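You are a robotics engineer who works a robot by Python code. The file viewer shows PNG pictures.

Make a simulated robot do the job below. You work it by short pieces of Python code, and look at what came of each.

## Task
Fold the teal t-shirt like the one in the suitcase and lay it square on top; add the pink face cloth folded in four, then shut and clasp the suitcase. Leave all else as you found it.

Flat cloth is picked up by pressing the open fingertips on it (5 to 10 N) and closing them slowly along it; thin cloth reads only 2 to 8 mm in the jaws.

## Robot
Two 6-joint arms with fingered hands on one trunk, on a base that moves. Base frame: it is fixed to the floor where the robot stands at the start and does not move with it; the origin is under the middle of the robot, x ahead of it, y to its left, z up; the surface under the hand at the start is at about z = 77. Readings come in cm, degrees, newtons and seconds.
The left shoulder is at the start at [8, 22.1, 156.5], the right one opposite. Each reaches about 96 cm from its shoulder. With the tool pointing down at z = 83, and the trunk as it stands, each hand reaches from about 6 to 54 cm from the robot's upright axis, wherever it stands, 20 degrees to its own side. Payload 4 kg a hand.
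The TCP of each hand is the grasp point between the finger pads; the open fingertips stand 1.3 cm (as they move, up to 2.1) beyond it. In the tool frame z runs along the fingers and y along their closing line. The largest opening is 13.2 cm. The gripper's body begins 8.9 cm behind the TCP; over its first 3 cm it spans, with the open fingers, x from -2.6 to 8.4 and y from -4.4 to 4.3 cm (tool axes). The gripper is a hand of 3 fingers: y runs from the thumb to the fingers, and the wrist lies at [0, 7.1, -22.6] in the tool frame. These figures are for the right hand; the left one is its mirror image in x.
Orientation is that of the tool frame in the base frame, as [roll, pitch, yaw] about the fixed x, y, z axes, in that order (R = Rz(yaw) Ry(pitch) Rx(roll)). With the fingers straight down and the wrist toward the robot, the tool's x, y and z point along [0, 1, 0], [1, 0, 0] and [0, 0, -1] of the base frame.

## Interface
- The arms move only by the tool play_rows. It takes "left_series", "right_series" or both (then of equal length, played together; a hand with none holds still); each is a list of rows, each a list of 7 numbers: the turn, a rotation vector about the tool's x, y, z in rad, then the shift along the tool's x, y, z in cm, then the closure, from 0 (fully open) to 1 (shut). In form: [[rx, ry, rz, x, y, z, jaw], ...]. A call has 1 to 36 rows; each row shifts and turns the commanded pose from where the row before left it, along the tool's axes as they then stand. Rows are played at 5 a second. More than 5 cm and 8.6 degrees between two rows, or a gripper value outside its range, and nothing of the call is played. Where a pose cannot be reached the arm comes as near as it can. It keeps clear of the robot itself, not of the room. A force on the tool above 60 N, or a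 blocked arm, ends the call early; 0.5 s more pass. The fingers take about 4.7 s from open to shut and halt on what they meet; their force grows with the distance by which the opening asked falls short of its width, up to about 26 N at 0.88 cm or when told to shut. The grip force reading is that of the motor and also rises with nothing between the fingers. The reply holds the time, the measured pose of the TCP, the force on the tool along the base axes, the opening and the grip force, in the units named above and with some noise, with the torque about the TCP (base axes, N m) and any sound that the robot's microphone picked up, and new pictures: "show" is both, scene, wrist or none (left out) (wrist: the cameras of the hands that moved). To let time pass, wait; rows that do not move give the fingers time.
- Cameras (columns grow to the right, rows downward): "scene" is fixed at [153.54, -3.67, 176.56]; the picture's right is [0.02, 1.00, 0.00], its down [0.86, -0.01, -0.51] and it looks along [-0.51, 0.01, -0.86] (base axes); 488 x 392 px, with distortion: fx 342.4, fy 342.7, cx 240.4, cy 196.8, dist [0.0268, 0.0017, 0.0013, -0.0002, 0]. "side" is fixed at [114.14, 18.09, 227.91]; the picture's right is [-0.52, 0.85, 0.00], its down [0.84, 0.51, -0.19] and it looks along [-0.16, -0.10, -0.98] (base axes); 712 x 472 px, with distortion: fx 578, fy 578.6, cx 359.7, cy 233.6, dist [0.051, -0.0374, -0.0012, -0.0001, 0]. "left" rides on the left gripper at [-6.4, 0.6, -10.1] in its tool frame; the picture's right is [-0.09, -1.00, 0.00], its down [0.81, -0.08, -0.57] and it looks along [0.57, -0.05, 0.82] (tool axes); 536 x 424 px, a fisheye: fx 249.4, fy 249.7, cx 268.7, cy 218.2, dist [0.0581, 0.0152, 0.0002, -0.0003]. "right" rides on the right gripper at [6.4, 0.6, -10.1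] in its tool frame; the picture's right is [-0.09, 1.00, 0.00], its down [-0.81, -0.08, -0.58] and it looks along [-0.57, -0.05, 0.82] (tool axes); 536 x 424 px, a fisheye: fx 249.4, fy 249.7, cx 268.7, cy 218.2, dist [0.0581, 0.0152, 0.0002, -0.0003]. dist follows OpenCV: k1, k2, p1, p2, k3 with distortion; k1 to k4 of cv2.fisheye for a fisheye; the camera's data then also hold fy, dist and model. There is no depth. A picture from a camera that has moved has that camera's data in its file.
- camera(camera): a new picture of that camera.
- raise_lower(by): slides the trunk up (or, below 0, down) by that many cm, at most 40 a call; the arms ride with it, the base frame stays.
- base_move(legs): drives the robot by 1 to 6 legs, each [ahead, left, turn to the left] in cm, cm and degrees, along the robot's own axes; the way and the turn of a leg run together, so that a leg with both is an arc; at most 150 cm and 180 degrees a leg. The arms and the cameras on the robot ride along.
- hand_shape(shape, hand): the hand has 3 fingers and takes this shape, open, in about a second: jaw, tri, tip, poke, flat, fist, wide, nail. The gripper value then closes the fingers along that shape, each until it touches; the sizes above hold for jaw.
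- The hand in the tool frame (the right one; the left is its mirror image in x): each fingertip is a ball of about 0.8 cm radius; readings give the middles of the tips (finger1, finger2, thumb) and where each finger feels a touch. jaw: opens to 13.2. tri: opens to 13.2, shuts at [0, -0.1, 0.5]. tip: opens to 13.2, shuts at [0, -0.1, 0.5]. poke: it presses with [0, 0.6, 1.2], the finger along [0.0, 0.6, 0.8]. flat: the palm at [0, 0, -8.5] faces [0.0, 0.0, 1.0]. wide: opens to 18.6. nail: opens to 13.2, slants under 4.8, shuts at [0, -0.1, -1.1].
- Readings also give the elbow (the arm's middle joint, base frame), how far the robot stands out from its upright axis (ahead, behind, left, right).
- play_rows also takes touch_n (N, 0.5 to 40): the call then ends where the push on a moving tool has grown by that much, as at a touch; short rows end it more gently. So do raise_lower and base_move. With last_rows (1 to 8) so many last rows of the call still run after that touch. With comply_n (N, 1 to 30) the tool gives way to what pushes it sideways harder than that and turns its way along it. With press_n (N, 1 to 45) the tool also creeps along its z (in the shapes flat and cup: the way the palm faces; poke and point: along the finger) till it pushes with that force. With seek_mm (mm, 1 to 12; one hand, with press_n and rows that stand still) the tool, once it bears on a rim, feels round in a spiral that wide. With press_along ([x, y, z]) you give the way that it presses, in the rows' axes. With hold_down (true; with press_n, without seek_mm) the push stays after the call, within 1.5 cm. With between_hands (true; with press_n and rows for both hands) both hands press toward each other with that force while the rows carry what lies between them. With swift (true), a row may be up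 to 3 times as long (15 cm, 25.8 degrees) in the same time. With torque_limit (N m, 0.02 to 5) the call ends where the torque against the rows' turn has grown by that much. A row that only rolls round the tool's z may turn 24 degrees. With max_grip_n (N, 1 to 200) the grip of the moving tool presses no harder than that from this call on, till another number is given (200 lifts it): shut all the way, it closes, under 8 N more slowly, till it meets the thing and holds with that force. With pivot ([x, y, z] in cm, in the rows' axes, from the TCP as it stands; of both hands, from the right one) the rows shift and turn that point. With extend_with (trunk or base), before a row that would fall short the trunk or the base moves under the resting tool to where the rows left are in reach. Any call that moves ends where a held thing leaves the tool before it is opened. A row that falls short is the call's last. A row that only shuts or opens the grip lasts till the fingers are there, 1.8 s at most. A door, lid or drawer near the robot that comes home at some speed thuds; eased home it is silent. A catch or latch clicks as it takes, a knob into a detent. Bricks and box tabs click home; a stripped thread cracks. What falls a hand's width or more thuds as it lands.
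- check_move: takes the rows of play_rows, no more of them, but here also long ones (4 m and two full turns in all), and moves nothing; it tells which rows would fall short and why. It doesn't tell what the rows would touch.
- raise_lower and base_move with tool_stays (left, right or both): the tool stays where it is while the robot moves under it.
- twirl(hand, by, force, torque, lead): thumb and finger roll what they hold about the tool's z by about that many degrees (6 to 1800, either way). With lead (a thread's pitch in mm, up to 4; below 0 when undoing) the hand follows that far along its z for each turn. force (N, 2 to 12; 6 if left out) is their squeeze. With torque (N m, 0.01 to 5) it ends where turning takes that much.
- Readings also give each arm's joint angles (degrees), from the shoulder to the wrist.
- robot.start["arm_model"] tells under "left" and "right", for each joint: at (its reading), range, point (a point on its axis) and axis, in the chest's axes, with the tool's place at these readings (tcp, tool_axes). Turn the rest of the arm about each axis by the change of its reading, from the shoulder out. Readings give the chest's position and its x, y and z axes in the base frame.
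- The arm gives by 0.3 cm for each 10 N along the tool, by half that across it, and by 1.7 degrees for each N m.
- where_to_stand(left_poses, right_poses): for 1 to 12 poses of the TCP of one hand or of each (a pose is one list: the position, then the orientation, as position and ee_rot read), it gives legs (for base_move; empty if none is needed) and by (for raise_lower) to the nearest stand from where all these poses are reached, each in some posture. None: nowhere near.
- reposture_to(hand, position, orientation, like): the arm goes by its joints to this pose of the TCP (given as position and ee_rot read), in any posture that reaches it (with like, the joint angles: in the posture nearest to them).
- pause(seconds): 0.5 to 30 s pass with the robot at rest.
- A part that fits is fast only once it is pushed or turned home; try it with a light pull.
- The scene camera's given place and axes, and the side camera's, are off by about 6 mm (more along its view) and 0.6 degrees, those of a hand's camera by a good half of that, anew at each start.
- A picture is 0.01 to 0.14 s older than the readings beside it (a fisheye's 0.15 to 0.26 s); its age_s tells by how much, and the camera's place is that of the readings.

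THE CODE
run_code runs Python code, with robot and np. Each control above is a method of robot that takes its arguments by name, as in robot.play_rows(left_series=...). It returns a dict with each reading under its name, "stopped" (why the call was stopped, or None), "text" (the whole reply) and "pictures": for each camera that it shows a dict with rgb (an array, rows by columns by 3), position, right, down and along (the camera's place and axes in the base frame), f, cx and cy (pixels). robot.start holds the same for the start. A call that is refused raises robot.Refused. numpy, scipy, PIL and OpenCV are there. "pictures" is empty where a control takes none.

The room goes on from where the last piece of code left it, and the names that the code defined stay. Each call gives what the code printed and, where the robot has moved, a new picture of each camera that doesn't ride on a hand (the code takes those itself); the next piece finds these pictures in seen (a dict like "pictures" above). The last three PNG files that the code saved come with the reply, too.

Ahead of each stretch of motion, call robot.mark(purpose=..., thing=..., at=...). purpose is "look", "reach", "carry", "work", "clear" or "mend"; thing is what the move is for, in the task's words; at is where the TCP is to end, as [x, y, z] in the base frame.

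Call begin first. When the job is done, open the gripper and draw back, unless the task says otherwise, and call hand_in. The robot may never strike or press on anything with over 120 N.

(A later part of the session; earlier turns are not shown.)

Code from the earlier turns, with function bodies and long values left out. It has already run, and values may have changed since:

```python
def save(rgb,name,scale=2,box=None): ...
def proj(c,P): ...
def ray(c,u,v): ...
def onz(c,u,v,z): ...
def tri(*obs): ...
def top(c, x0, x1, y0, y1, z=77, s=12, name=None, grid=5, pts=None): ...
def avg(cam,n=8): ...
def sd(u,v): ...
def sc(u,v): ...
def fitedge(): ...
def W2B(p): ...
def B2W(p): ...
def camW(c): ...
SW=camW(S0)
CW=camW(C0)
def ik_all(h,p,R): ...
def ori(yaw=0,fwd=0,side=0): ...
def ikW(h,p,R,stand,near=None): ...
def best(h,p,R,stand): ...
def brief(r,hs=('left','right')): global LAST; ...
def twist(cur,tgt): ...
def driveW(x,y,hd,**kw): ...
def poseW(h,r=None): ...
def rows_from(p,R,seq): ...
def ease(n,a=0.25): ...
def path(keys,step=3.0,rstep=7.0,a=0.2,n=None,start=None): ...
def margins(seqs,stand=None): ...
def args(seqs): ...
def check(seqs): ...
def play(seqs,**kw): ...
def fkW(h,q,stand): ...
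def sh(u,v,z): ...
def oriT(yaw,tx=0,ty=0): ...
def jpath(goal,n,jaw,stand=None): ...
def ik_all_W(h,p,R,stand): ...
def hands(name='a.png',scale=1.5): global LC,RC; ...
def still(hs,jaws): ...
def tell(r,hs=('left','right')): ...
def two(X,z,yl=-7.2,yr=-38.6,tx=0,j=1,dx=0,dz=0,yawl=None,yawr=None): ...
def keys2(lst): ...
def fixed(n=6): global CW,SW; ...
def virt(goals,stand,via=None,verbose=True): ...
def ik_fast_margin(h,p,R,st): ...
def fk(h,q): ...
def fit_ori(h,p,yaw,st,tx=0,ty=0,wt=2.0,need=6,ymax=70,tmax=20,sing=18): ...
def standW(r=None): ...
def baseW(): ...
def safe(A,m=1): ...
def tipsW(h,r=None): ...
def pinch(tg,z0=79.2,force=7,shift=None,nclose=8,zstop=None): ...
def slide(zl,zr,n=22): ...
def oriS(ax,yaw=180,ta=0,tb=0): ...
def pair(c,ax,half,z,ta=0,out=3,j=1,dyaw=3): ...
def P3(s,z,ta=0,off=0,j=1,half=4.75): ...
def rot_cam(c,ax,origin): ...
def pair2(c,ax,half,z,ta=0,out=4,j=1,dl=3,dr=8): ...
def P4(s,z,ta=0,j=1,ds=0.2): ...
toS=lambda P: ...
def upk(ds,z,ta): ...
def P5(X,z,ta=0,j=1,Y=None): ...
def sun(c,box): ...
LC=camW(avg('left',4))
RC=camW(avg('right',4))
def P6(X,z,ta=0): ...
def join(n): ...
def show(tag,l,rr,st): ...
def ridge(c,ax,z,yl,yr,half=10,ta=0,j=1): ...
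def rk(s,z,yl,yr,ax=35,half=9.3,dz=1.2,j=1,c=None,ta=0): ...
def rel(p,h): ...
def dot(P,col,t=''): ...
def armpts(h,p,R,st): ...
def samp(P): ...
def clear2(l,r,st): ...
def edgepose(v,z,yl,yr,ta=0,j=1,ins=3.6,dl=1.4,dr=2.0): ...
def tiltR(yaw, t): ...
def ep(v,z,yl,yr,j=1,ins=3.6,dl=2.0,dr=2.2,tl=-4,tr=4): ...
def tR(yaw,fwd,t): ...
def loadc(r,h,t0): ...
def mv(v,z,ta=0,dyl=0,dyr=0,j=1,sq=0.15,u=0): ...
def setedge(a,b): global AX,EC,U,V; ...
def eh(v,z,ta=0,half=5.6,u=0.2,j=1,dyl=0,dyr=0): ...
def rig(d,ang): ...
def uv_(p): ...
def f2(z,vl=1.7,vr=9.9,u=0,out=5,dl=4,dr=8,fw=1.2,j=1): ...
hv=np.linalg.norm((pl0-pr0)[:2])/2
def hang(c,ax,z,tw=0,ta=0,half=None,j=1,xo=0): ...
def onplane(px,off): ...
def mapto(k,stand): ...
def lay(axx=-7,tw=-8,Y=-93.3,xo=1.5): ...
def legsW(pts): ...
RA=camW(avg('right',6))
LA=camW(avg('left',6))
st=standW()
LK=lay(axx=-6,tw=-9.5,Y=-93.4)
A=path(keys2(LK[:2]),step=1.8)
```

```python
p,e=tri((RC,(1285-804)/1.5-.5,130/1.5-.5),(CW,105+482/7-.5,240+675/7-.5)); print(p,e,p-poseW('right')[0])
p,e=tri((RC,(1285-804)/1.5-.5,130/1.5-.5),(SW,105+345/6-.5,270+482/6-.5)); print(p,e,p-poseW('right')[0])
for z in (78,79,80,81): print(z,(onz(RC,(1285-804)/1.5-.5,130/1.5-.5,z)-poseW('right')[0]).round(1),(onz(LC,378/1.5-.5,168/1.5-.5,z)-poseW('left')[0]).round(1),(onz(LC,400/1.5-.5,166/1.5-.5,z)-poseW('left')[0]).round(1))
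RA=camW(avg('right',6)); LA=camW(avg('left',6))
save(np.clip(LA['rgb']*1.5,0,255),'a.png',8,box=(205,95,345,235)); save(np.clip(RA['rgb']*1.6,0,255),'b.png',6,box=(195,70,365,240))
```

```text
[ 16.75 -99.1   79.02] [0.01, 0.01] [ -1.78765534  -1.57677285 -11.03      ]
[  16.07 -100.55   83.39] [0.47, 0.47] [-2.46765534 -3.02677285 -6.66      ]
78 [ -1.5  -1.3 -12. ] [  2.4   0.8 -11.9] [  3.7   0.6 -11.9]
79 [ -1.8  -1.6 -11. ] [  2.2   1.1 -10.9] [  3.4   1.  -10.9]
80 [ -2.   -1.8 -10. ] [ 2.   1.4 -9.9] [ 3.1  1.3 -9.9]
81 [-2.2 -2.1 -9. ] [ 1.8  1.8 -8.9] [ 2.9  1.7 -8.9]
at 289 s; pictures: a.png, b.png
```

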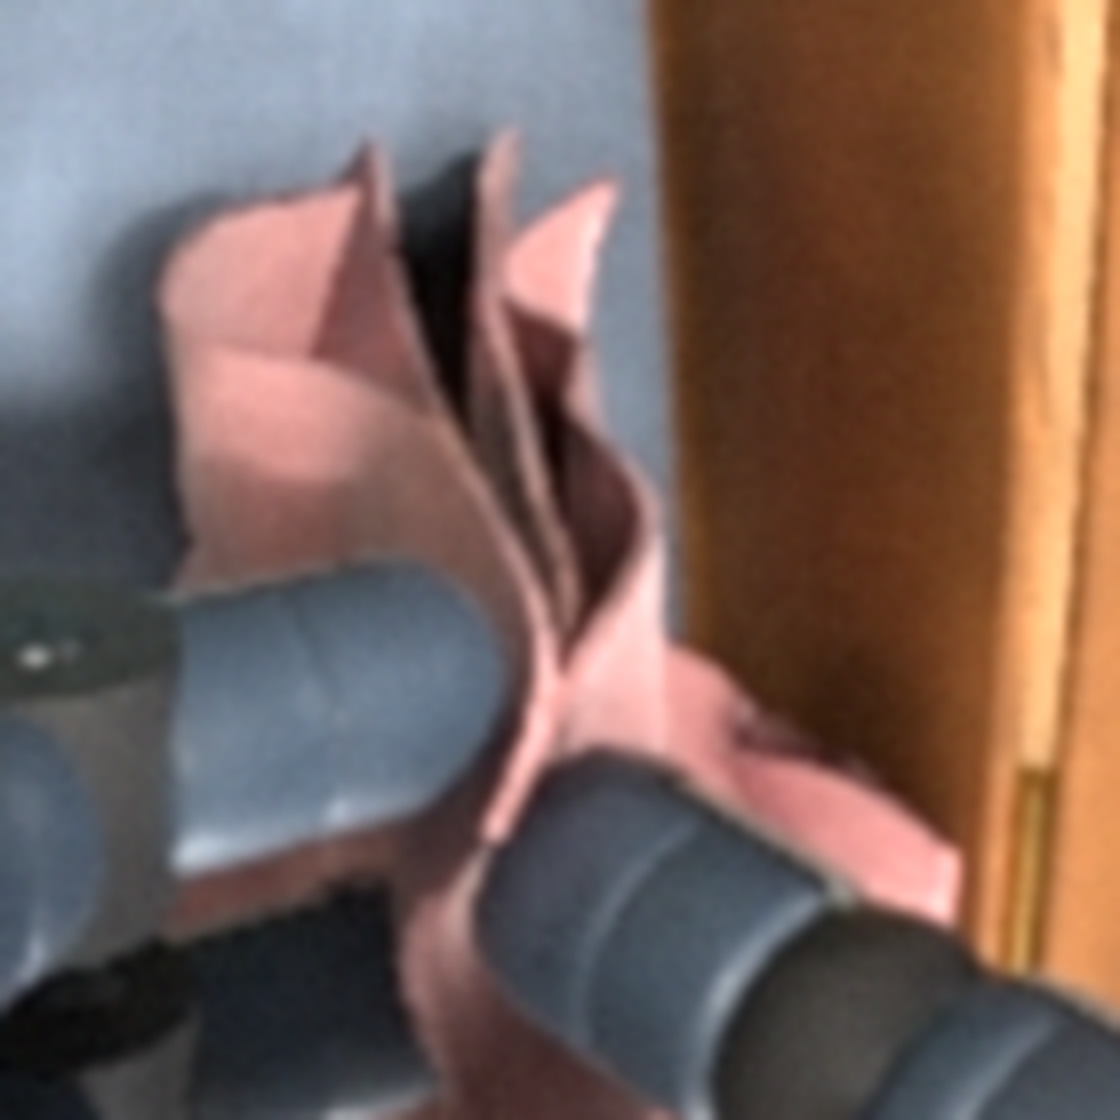

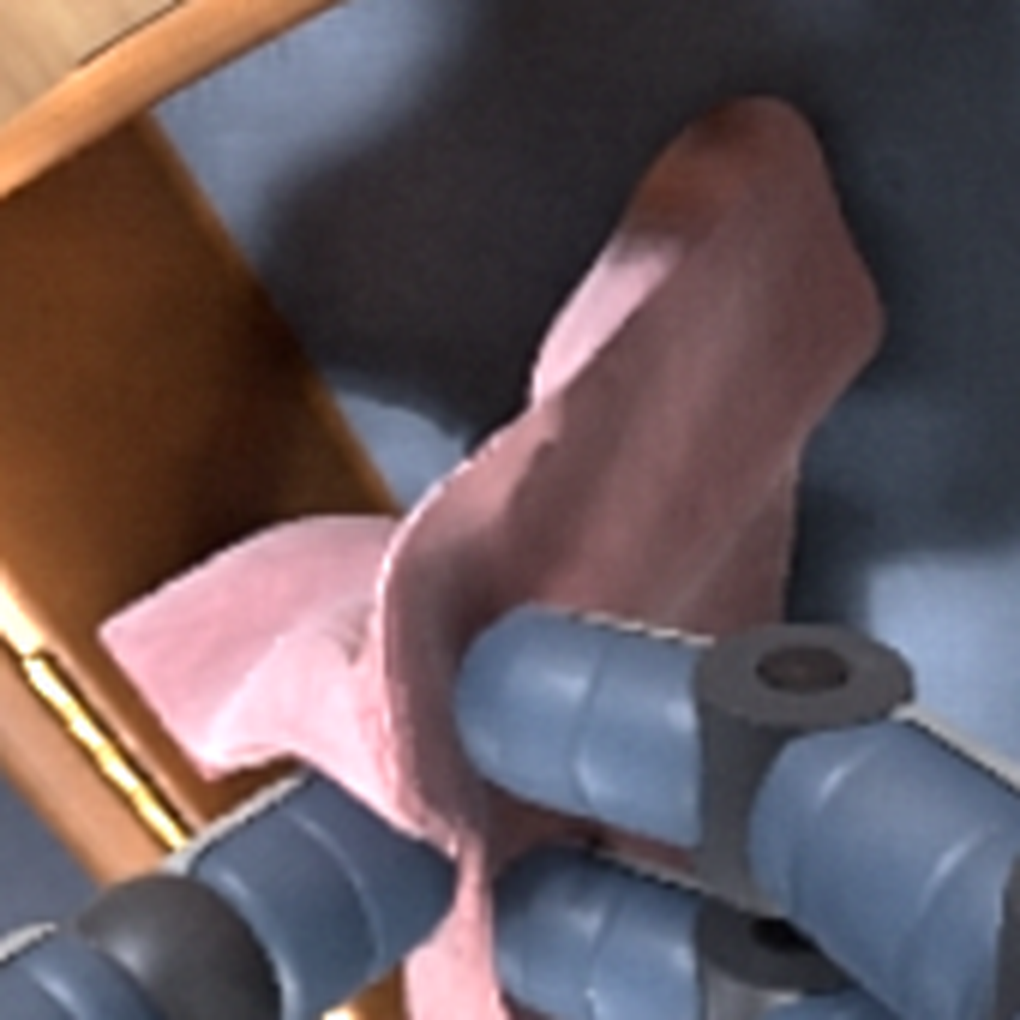

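```python
axx=-6; d=np.array([np.cos(np.radians(axx)),np.sin(np.radians(axx))]); e=np.array([8.8,-92.8])
def lk(s,z,ta,j=1,half=None): return hang(e+s*d,axx,z,-9.5,ta,half=half or hv-0.1,xo=1.5,j=j)
ks=[lk(12.2,89.2,22),lk(10,88.5,22),lk(7,88.0,22),lk(3.7,85.8,18),lk(1.1,82.7,9),lk(-0.7,79.9,-3)]
print([clear2(*k,standW())[:3] for k in ks])
A=path(keys2(ks),step=1.15,a=0.12); margins(A)
kn=lambda p,R:min((p+R@np.array([x,y,z]))[0]-1 for x in(-1.2,1.2) for y,z in((3.7,-4.4),(2.3,-1.8),(3.6,-6.5)) if (p+R@np.array([x,y,z]))[2]<87.5) if p[2]<85 else 99
print([round(kn(p,R),1) for p,R,j in A['right']])
if safe(A):
    r=play(A); hands(); fixed(4)
    save(CW['rgb'],'b.png',7,box=(105,240,245,370))
    save(SW['rgb'],'c.png',6,box=(105,270,265,420))
```

```text
[(49, 11, np.float64(11.4)), (51, 10, np.float64(11.4)), (54, 7, np.float64(11.4)), (53, 6, np.float64(11.4)), (48, 7, np.float64(11.4)), (36, 8, np.float64(11.4))]
left 18 margins [54, 50, 48, 50, 51, 53, 54, 55, 55, 54, 53, 52, 50, 48, 46, 42, 38, 36]
   max joint step [1. 2. 0. 4. 5. 1. 3.] end q [ -38.   21.    0.   38.  -38.  -36. -103.]
right 18 margins [10, 11, 11, 10, 9, 9, 8, 7, 7, 7, 6, 7, 7, 7, 8, 8, 8, 8]
   max joint step [0. 2. 0. 3. 1. 3. 1.] end q [  -9.    6.    0.   60.   -5.  -30. -163.]
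[99, 99, 99, 99, 99, 99, 99, 99, 99, 99, 99, np.float64(7.2), np.float64(4.6), np.float64(4.1), np.float64(3.7), np.float64(3.3), np.float64(3.1), np.float64(3.0)]
t 293.5 stopped: None
  left W [  8.52 -88.92  80.01] z [-0.11 -0.1  -0.99] yaw 168.7 F [-0.5  0.9  0.4] w 1.2 g 25.5 q [ -38   21    0   38  -38  -36 -103]
  right W [  7.71 -96.46  79.88] z [-0.04  0.12 -0.99] yaw 156.3 F [-0.3  0.4  0.8] w 1.2 g 26.3 q [  -8    6    0   60   -4  -30 -163]
  > left joints allow a turn about the tool's z of: [20.0, -20.0]
  > right joints allow a turn about the tool's z of: [20.0, 0.0]
at 294 s; pictures: scene, side, a.png, b.png, c.png
```

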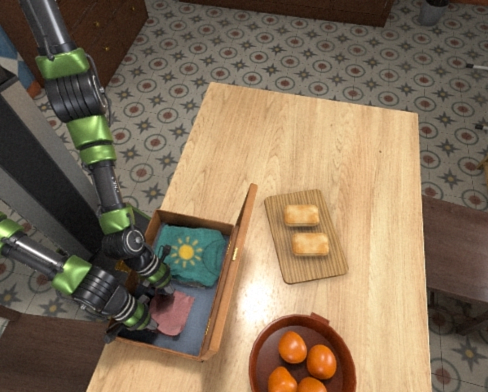

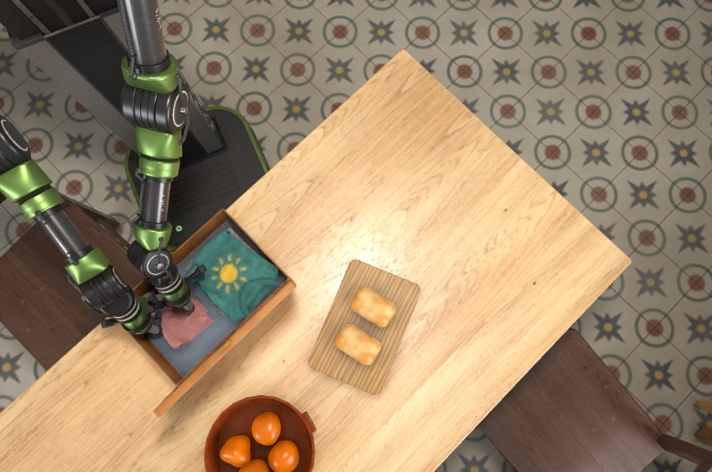

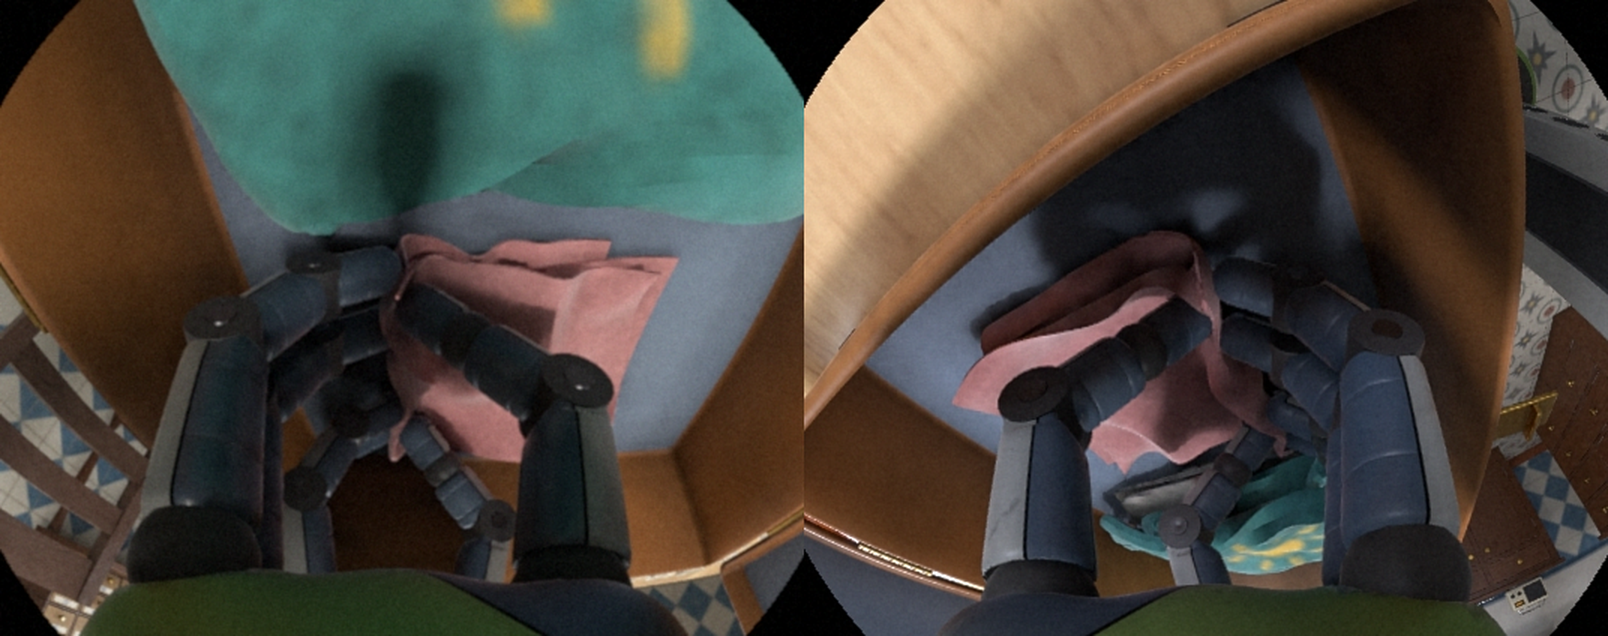

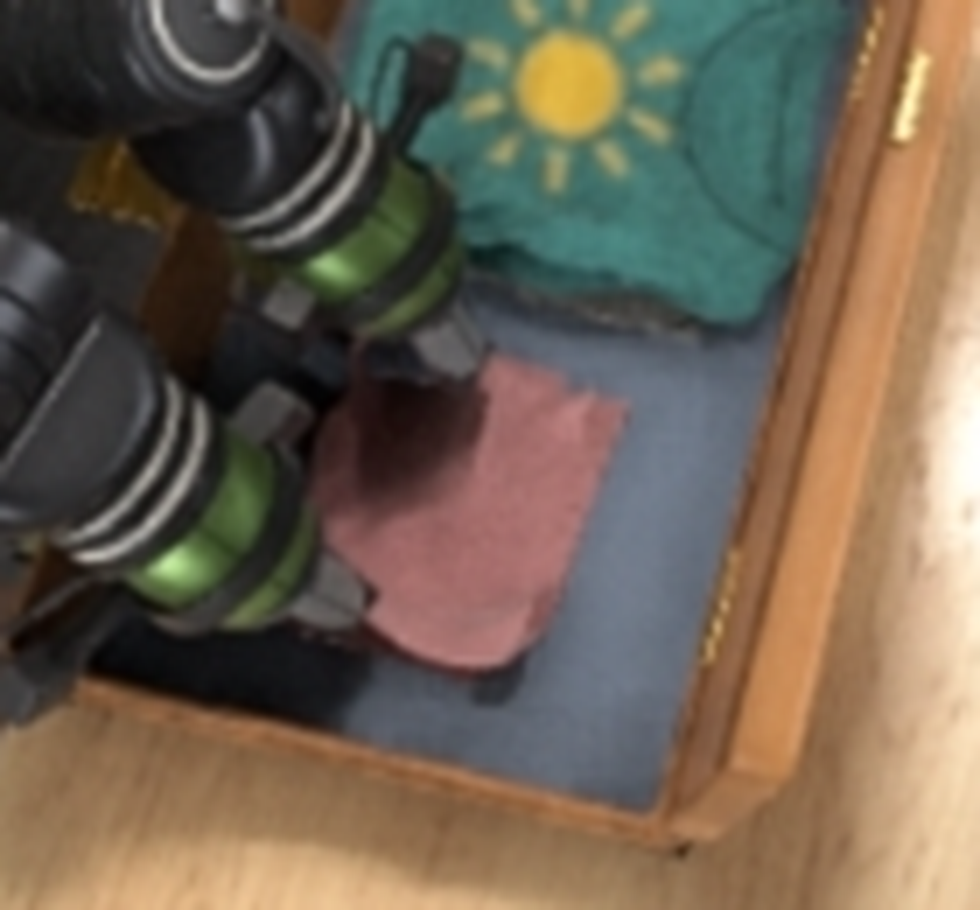

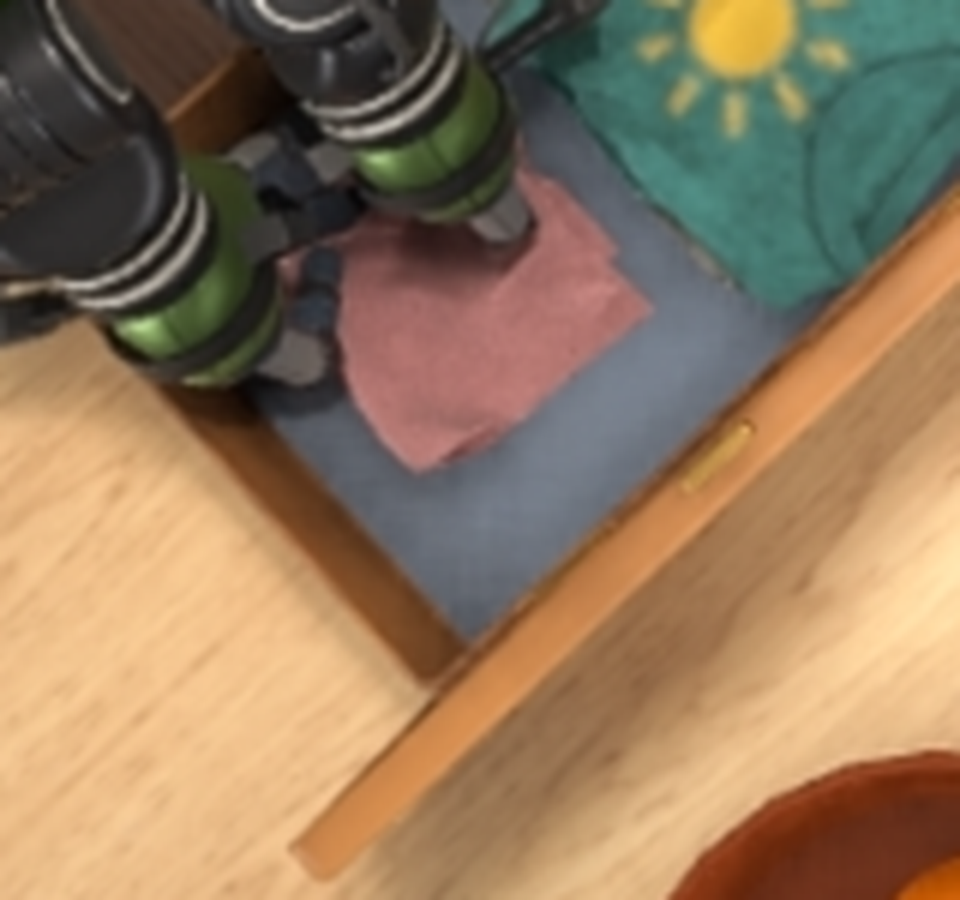

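```python
RA=camW(avg('right',8)); LA=camW(avg('left',8))
save(np.clip(LA['rgb']*1.4,0,255),'a.png',6,box=(240,130,470,320)); save(np.clip(RA['rgb']*1.9,0,255),'b.png',6,box=(85,135,345,330))
for nm,px in (('bottom corner',(610,240)),('top corner',(678,257))): print(nm,[onz(LA,px[0]/1.5-.5,px[1]/1.5-.5,z).round(1) for z in (77.9,78.8)])
for nm,px in (('lower fold end',(981,335)),('upper fold end',(953,405))): print(nm,[onz(RA,(px[0]-804)/1.5-.5,px[1]/1.5-.5,z).round(1) for z in (78.3,79.5,80.5)])
```

```text
bottom corner [array([ 15.7, -87.4,  77.9]), array([ 15.2, -87. ,  78.8])]
top corner [array([ 18.6, -88.1,  77.9]), array([ 17.9, -87.5,  78.8])]
lower fold end [array([ 16.6, -99.4,  78.3]), array([ 15.3, -99.8,  79.5]), array([  14.3, -100.2,   80.5])]
upper fold end [array([ 22. , -97.3,  78.3]), array([ 20.1, -97.9,  79.5]), array([ 18.6, -98.5,  80.5])]
at 294 s; pictures: a.png, b.png
```

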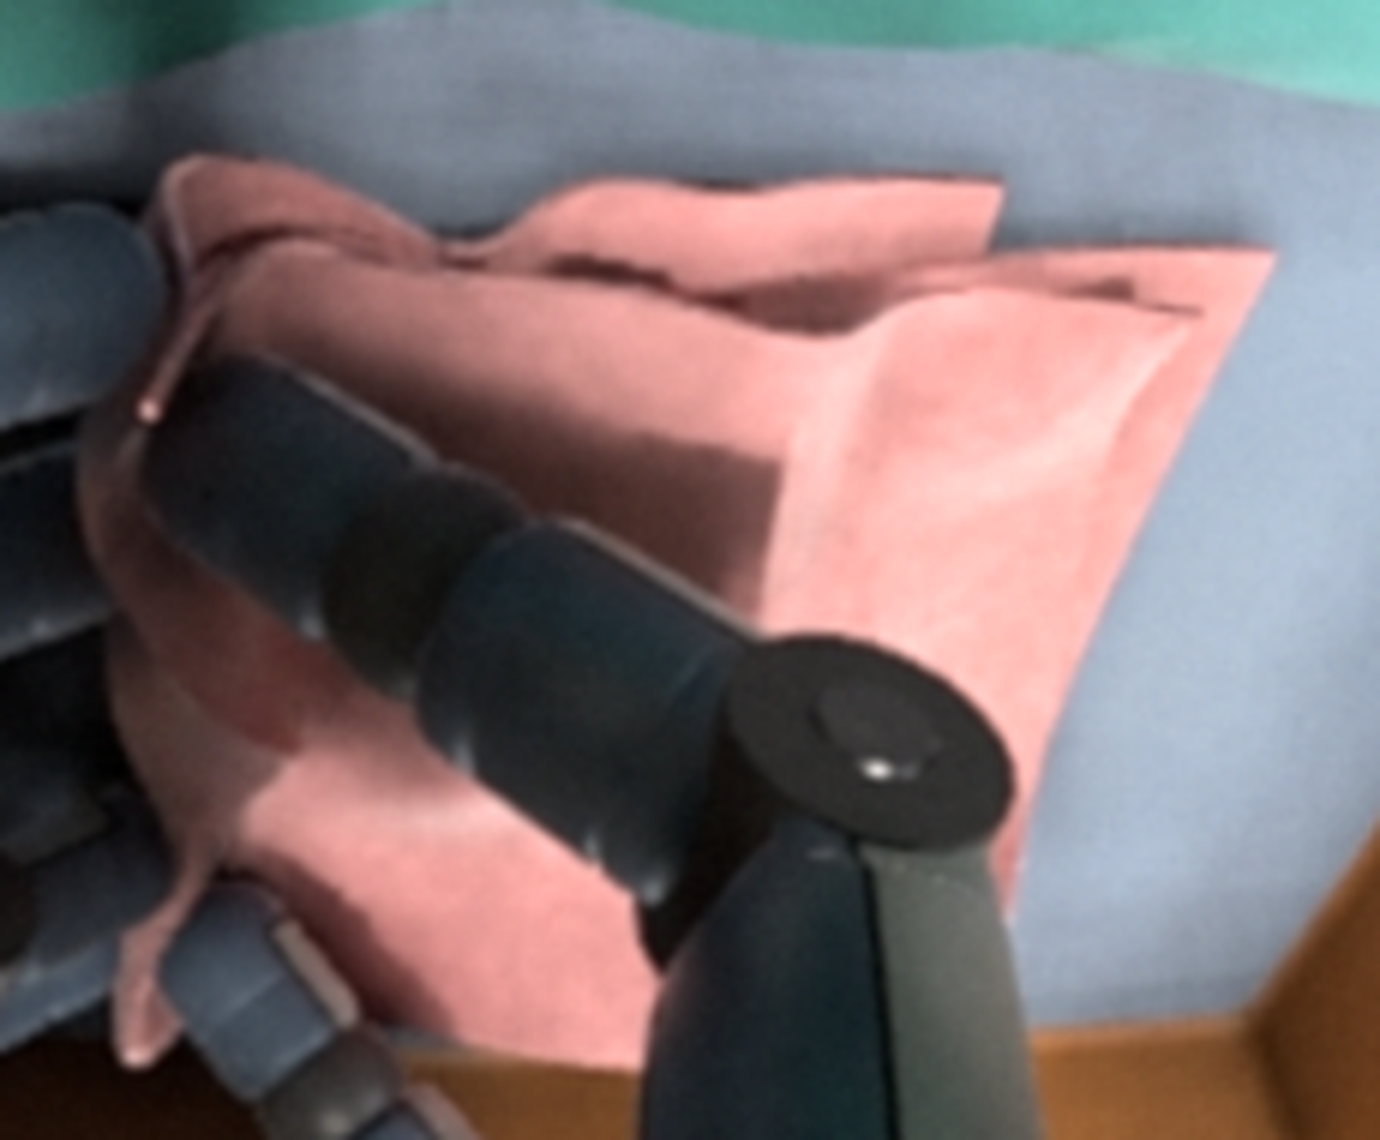

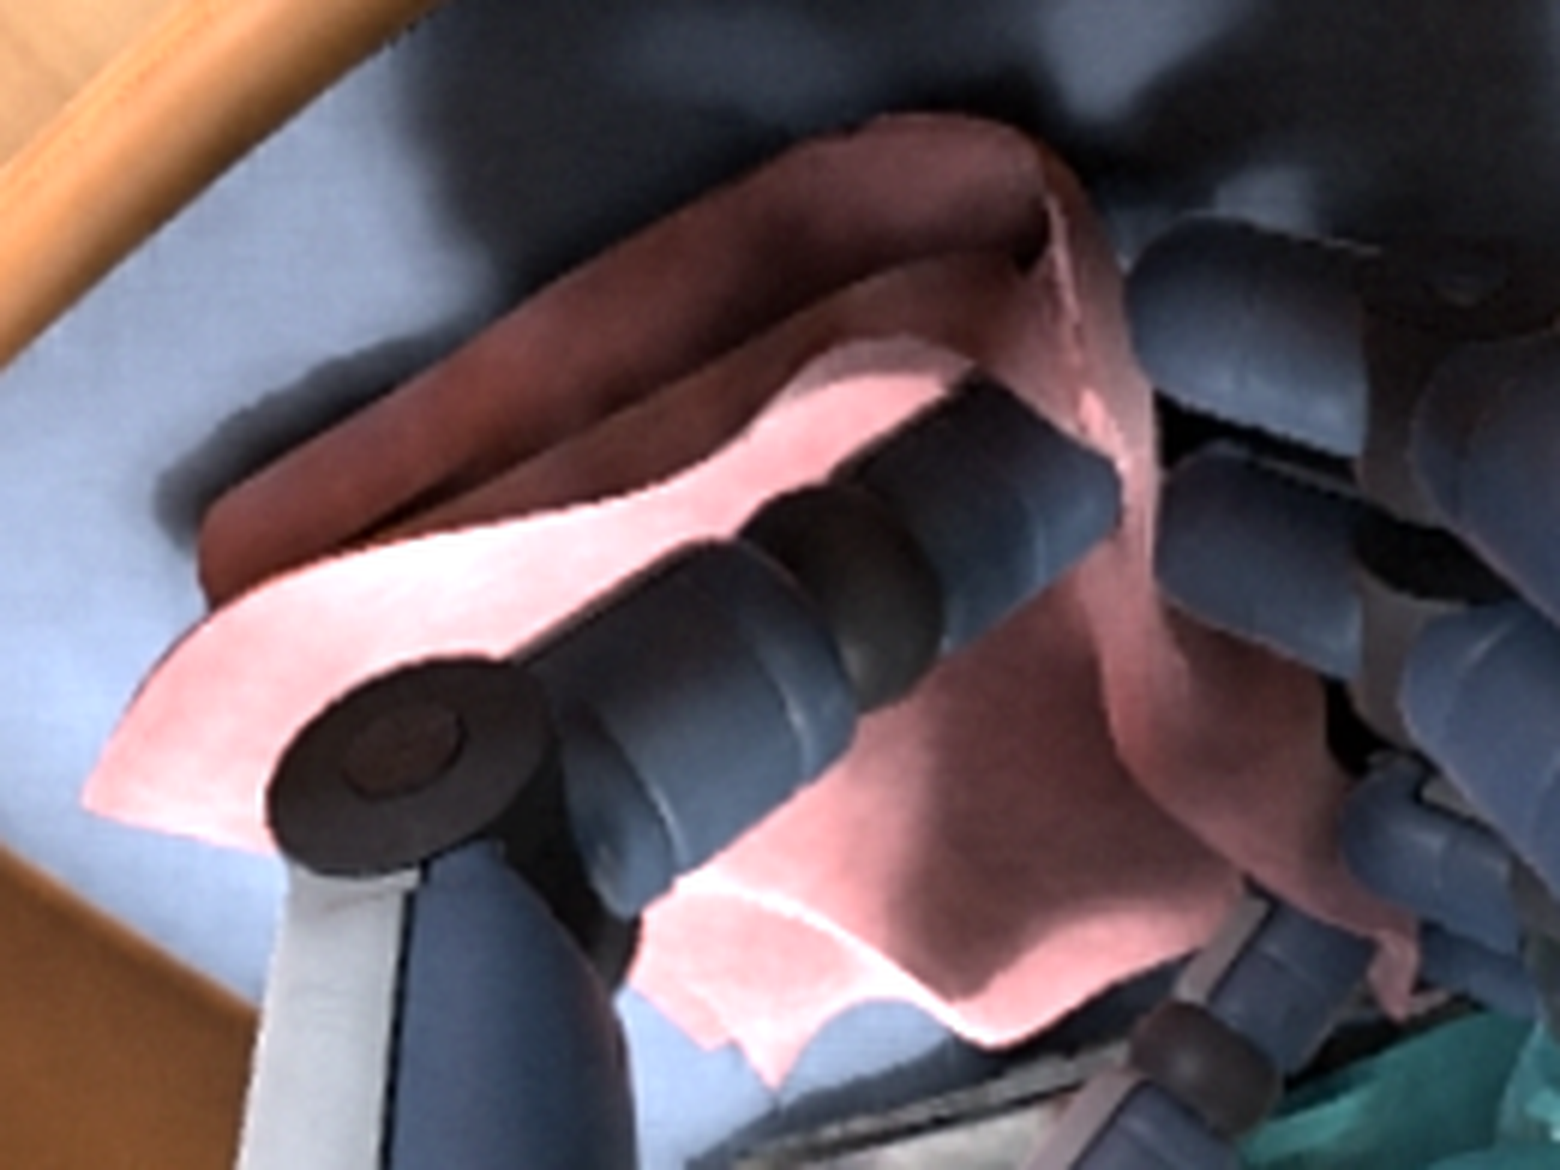

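```python
j26=1-2.6/13.2
ks=[lk(-0.6,80.4,-12,j=j26),lk(-2.0,80.7,-22,j=j26),lk(-3.1,80.8,-26,j=j26),lk(-2.4,83.5,-22,j=j26),lk(0.5,91,-5,j=j26,half=hv+0.8)]
print([clear2(*k,standW())[:3] for k in ks])
A=path(keys2(ks),step=1.5,rstep=5,a=0.12); margins(A)
def handpts(p,R,j):
    w=(1-j)*13.2/2
    L=[(x,y+k*w,z) for x in(-1.2,1.2) for y,z,k in((0.8,.5,1),(2.3,-1.8,.8),(3.7,-4.4,.55),(3.3,-6.5,.3),(3,-8.5,0))]+[(0,-.9-w,.4),(0,-4.1-.55*w,-4.3)]
    return np.array([p+R@np.array(q) for q in L])
for h in A:
    print(h,'front',[round(min([q[0]-1 for q in handpts(*k) if q[2]<86.7]+[99]),1) for k in A[h]])
    print(h,'low',[round(handpts(*k)[:,2].min()-.85,1) for k in A[h]])
print('right wall',[round(min([q[1]-1 for q in handpts(*k) if q[2]<86.7]+[0]),1) for k in A['right']])
print('cam z',[round(min((p+R@np.array([x,y,-8.9]))[2] for x in(6,8.4) for y in (-1.5,2.5)),1) for p,R,j in A['right']])
check(A)
```

```text
[(29, 8, np.float64(11.4)), (-99, 8, None), (-99, 8, None), (38, 7, np.float64(11.4)), (47, 5, np.float64(13.2))]
left 16 margins [36, 34, 33, 31, 28, 22, -99, -99, 31, 41, 43, 45, 45, 46, 47, 47]
   max joint step [ 1.  4.  0. 10.  9.  9.  7.] end q [ -35.   12.    0.   72.  -22.  -58. -125.]
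right 16 margins [8, 8, 8, 8, 8, 8, 8, 8, 8, 7, 7, 7, 6, 6, 5, 5]
   max joint step [0. 3. 0. 7. 1. 4. 1.] end q [  -8.    3.    0.   84.   -2.  -53. -167.]
left front [np.float64(4.2), np.float64(4.2), np.float64(4.3), np.float64(4.3), np.float64(4.4), np.float64(4.3), np.float64(3.7), np.float64(2.9), np.float64(3.2), np.float64(3.7), np.float64(4.1), np.float64(4.9), 99, 99, 99, 99]
left low [np.float64(78.6), np.float64(78.7), np.float64(78.7), np.float64(78.7), np.float64(78.6), np.float64(78.6), np.float64(78.6), np.float64(78.7), np.float64(80.2), np.float64(81.9), np.float64(83.3), np.float64(84.8), np.float64(86.2), np.float64(87.6), np.float64(88.9), np.float64(89.5)]
right front [np.float64(3.0), np.float64(3.1), np.float64(3.1), np.float64(3.2), np.float64(3.3), np.float64(3.2), np.float64(2.7), np.float64(1.9), np.float64(2.1), np.float64(2.7), np.float64(3.1), np.float64(3.6), 99, 99, 99, 99]
right low [np.float64(78.6), np.float64(78.6), np.float64(78.6), np.float64(78.7), np.float64(78.7), np.float64(78.6), np.float64(78.6), np.float64(78.8), np.float64(80.3), np.float64(81.9), np.float64(83.3), np.float64(84.8), np.float64(86.2), np.float64(87.6), np.float64(88.9), np.float64(89.5)]
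right wall [np.float64(-99.7), np.float64(-99.8), np.float64(-99.9), np.float64(-100.0), np.float64(-100.1), np.float64(-100.0), np.float64(-99.9), np.float64(-99.9), np.float64(-99.9), np.float64(-99.9), np.float64(-98.3), np.float64(-98.5), 0, 0, 0, 0]
cam z [np.float64(87.8), np.float64(87.9), np.float64(88.1), np.float64(88.2), np.float64(88.3), np.float64(88.4), np.float64(88.4), np.float64(88.4), np.float64(90.0), np.float64(91.7), np.float64(93.1), np.float64(94.5), np.float64(95.9), np.float64(97.2), np.float64(98.4), np.float64(98.9)]
n 16 max step [(np.float64(1.62), np.float64(4.8)), (np.float64(1.61), np.float64(4.8))]
left hand would fall short: row 8 (row 8: the arm is stretched; short by 0.9 cm and 3.0 degrees; another posture of the arm reaches the last pose; with extend_with the robot looks for a place from which the rows are in reach)
left fingertips at the last pose, as now bent (base frame): [[124.1, -26.2, 90.7], [126.3, -27.1, 90.9], [125.8, -25.3, 91.0]]
right fingertips at the last pose, as now bent (base frame): [[134.6, -30.6, 90.7], [132.7, -29.1, 90.9], [134.7, -28.5, 91.0]]
at 294 s; pictures: scene, side
```

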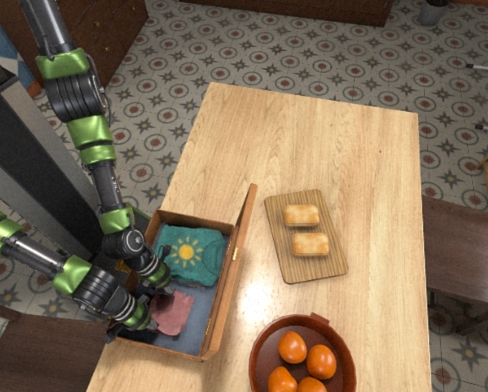

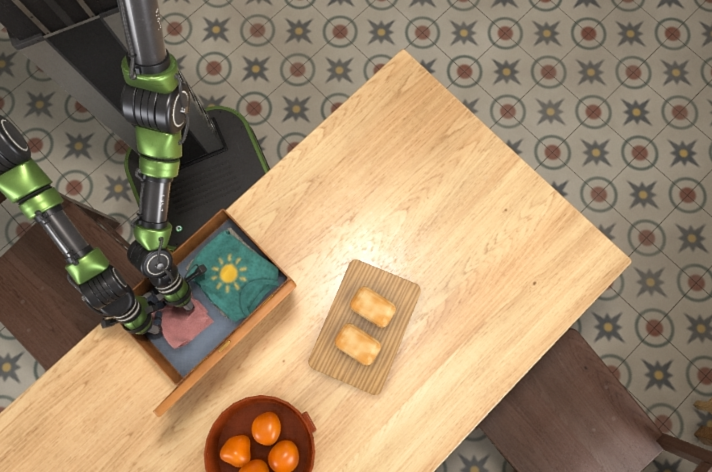

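```python
ks=[lk(-0.7,80.4,-11,j=j26),lk(-1.9,80.7,-17,j=j26),lk(-1.6,83.6,-15,j=j26),lk(2,88,-4,j=j26,half=hv+0.3)]
A=path(keys2(ks),step=1.5,rstep=5,a=0.12); margins(A)
print('front',[round(min([q[0]-1 for q in handpts(*k) if q[2]<86.7]+[99]),1) for k in A['right']])
if safe(A):
    robot.mark(purpose='clear',thing='pink face cloth',at=W2B(ks[-1][1][0]).tolist())
    r=play(A); fixed(6)
    RA=camW(avg('right',6)); LA=camW(avg('left',6)); LC=LA; RC=RA
    save(np.clip(np.hstack([LA['rgb']*1.2,RA['rgb']*1.5]),0,255),'a.png',1.5)
    save(CW['rgb'],'b.png',7,box=(105,240,245,370))
    save(SW['rgb'],'c.png',6,box=(105,270,265,420))
```

```text
left 12 margins [35, 34, 33, 32, 30, 30, 40, 47, 49, 49, 50, 50]
   max joint step [1. 4. 0. 9. 5. 5. 4.] end q [ -35.   15.    0.   62.  -25.  -51. -122.]
right 12 margins [8, 8, 8, 8, 8, 8, 8, 7, 7, 7, 7, 6]
   max joint step [0. 2. 0. 6. 0. 4. 0.] end q [  -8.    6.    0.   75.   -3.  -46. -165.]
front [np.float64(3.0), np.float64(3.0), np.float64(3.0), np.float64(3.0), np.float64(2.8), np.float64(2.4), np.float64(2.7), np.float64(2.9), np.float64(4.0), np.float64(5.0), 99, 99]
t 296.4 stopped: None
  left W [ 11.24 -88.82  88.01] z [-0.12 -0.1  -0.99] yaw 168.8 F [-0.6  0.5 -0.4] w 2.68 g 0.1 q [ -35   15    0   62  -25  -51 -121]
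  right W [ 10.37 -97.24  87.97] z [-0.05  0.12 -0.99] yaw 156.2 F [-0.2  0.4 -0.4] w 2.68 g 0.1 q [  -8    5    0   76   -4  -46 -165]
  > left joints allow a turn about the tool's z of: [30.0, -30.0]
  > right joints allow a turn about the tool's z of: [40.0, 0.0]
at 296 s; pictures: scene, side, a.png, b.png, c.png
```

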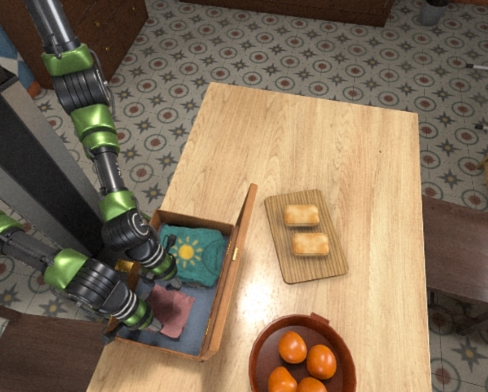

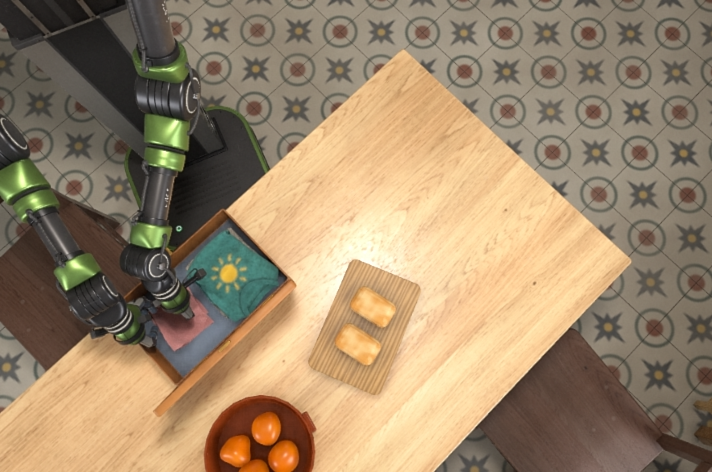

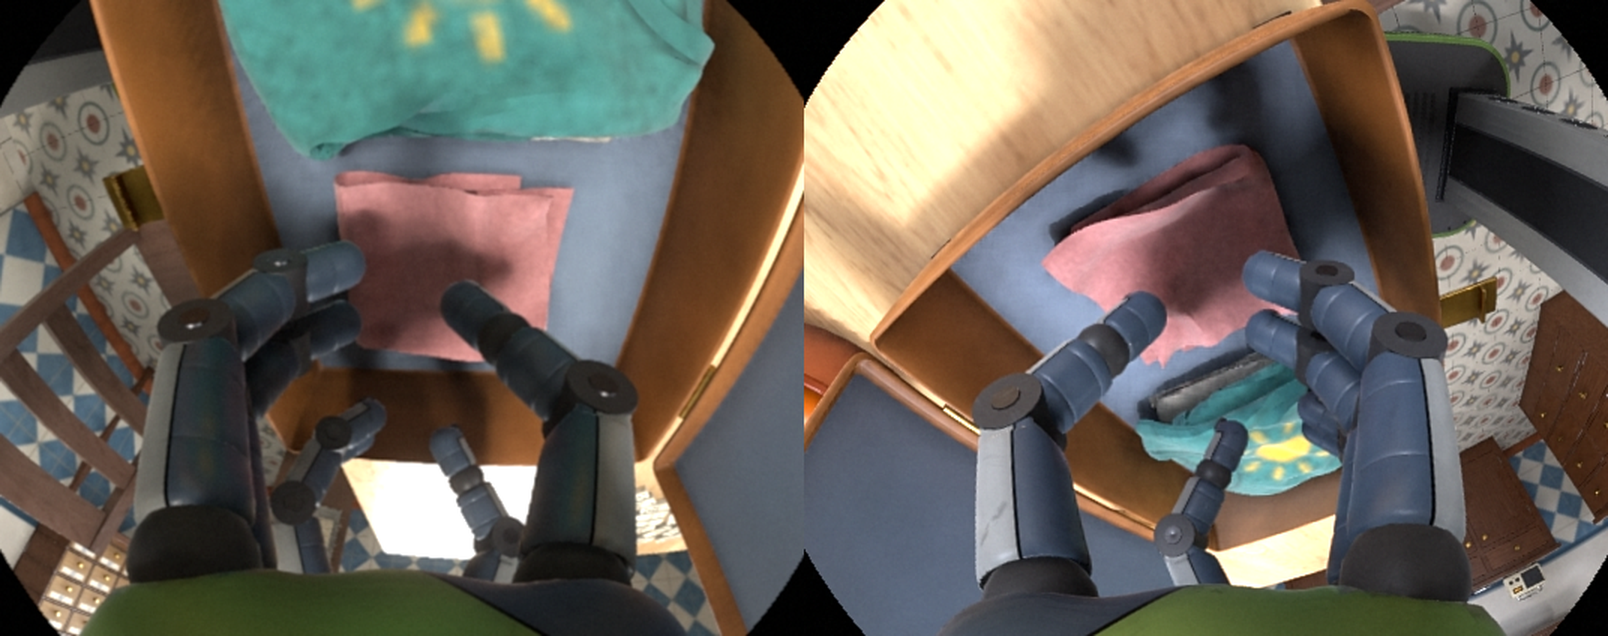

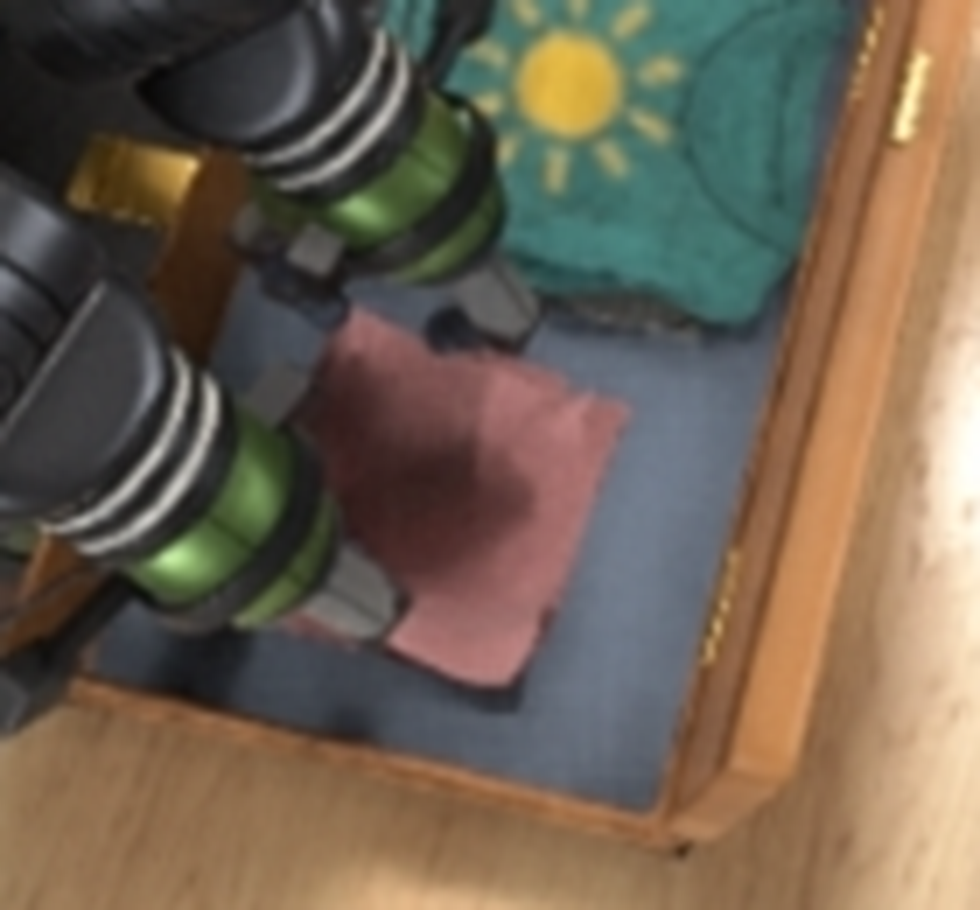

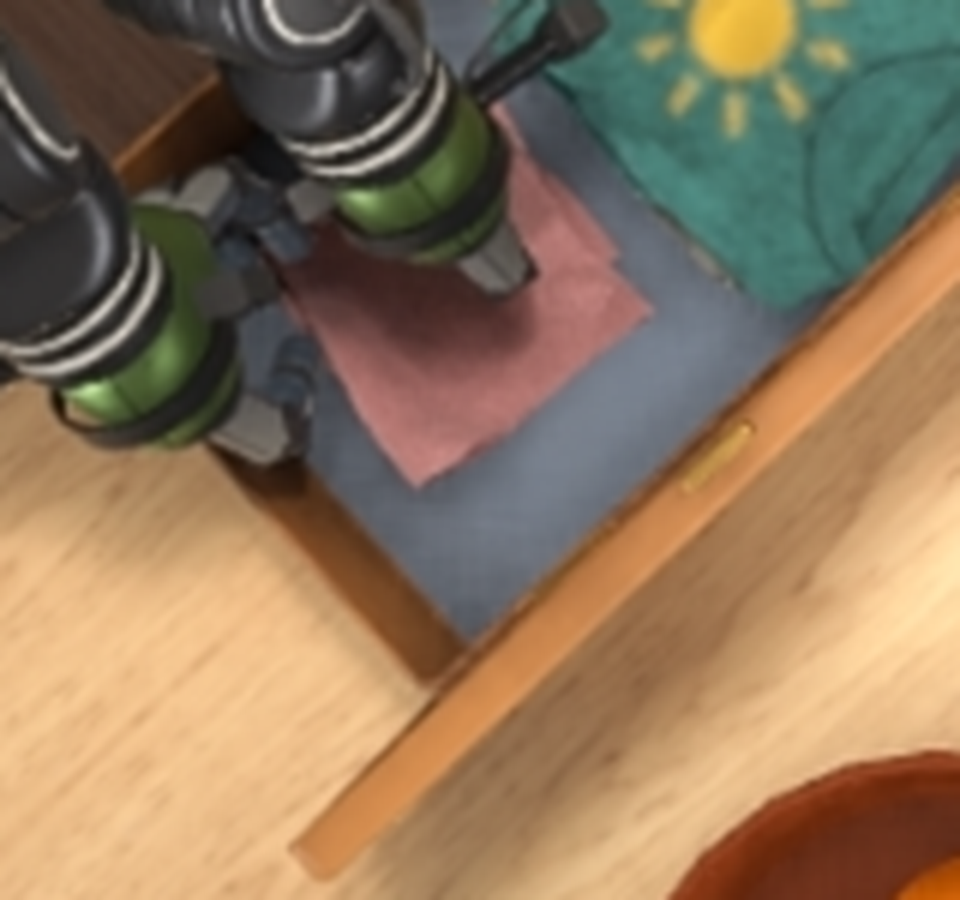

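```python
o=-.5
print('far right corner',tri((RA,(1042-804)/1.5+o,262/1.5+o),(SW,105+420/6+o,270+487/6+o),(CW,105+512/7+o,240+685/7+o)))
print('far left corner',tri((LA,574/1.5+o,189/1.5+o),(SW,105+652/6+o,270+310/6+o),(CW,105+630/7+o,240+405/7+o)))
print('near left corner',tri((LA,336/1.5+o,174/1.5+o),(CW,105+355/7+o,240+310/7+o)))
print('near right corner',tri((LA,357/1.5+o,345/1.5+o),(RA,(1250-804)/1.5+o,150/1.5+o)))
save(np.clip(RA['rgb']*1.5,0,255),'a.png',7,box=(145,85,345,255))
top(LA,0,26,-104,-82,z=78.7,s=32,name='b.png',grid=2)
top(RA,0,26,-104,-82,z=78.7,s=32,name='c.png',grid=2)
```

```text
far right corner (array([ 18.18, -99.46,  80.55]), [0.08, 0.1, 0.15])
far left corner (array([ 19.12, -88.15,  78.67]), [0.02, 0.1, 0.11])
near left corner (array([  6.94, -86.88,  78.64]), [0.14, 0.14])
near right corner (array([  6.2 , -98.43,  79.39]), [0.16, 0.16])
at 296 s; pictures: a.png, b.png, c.png
```

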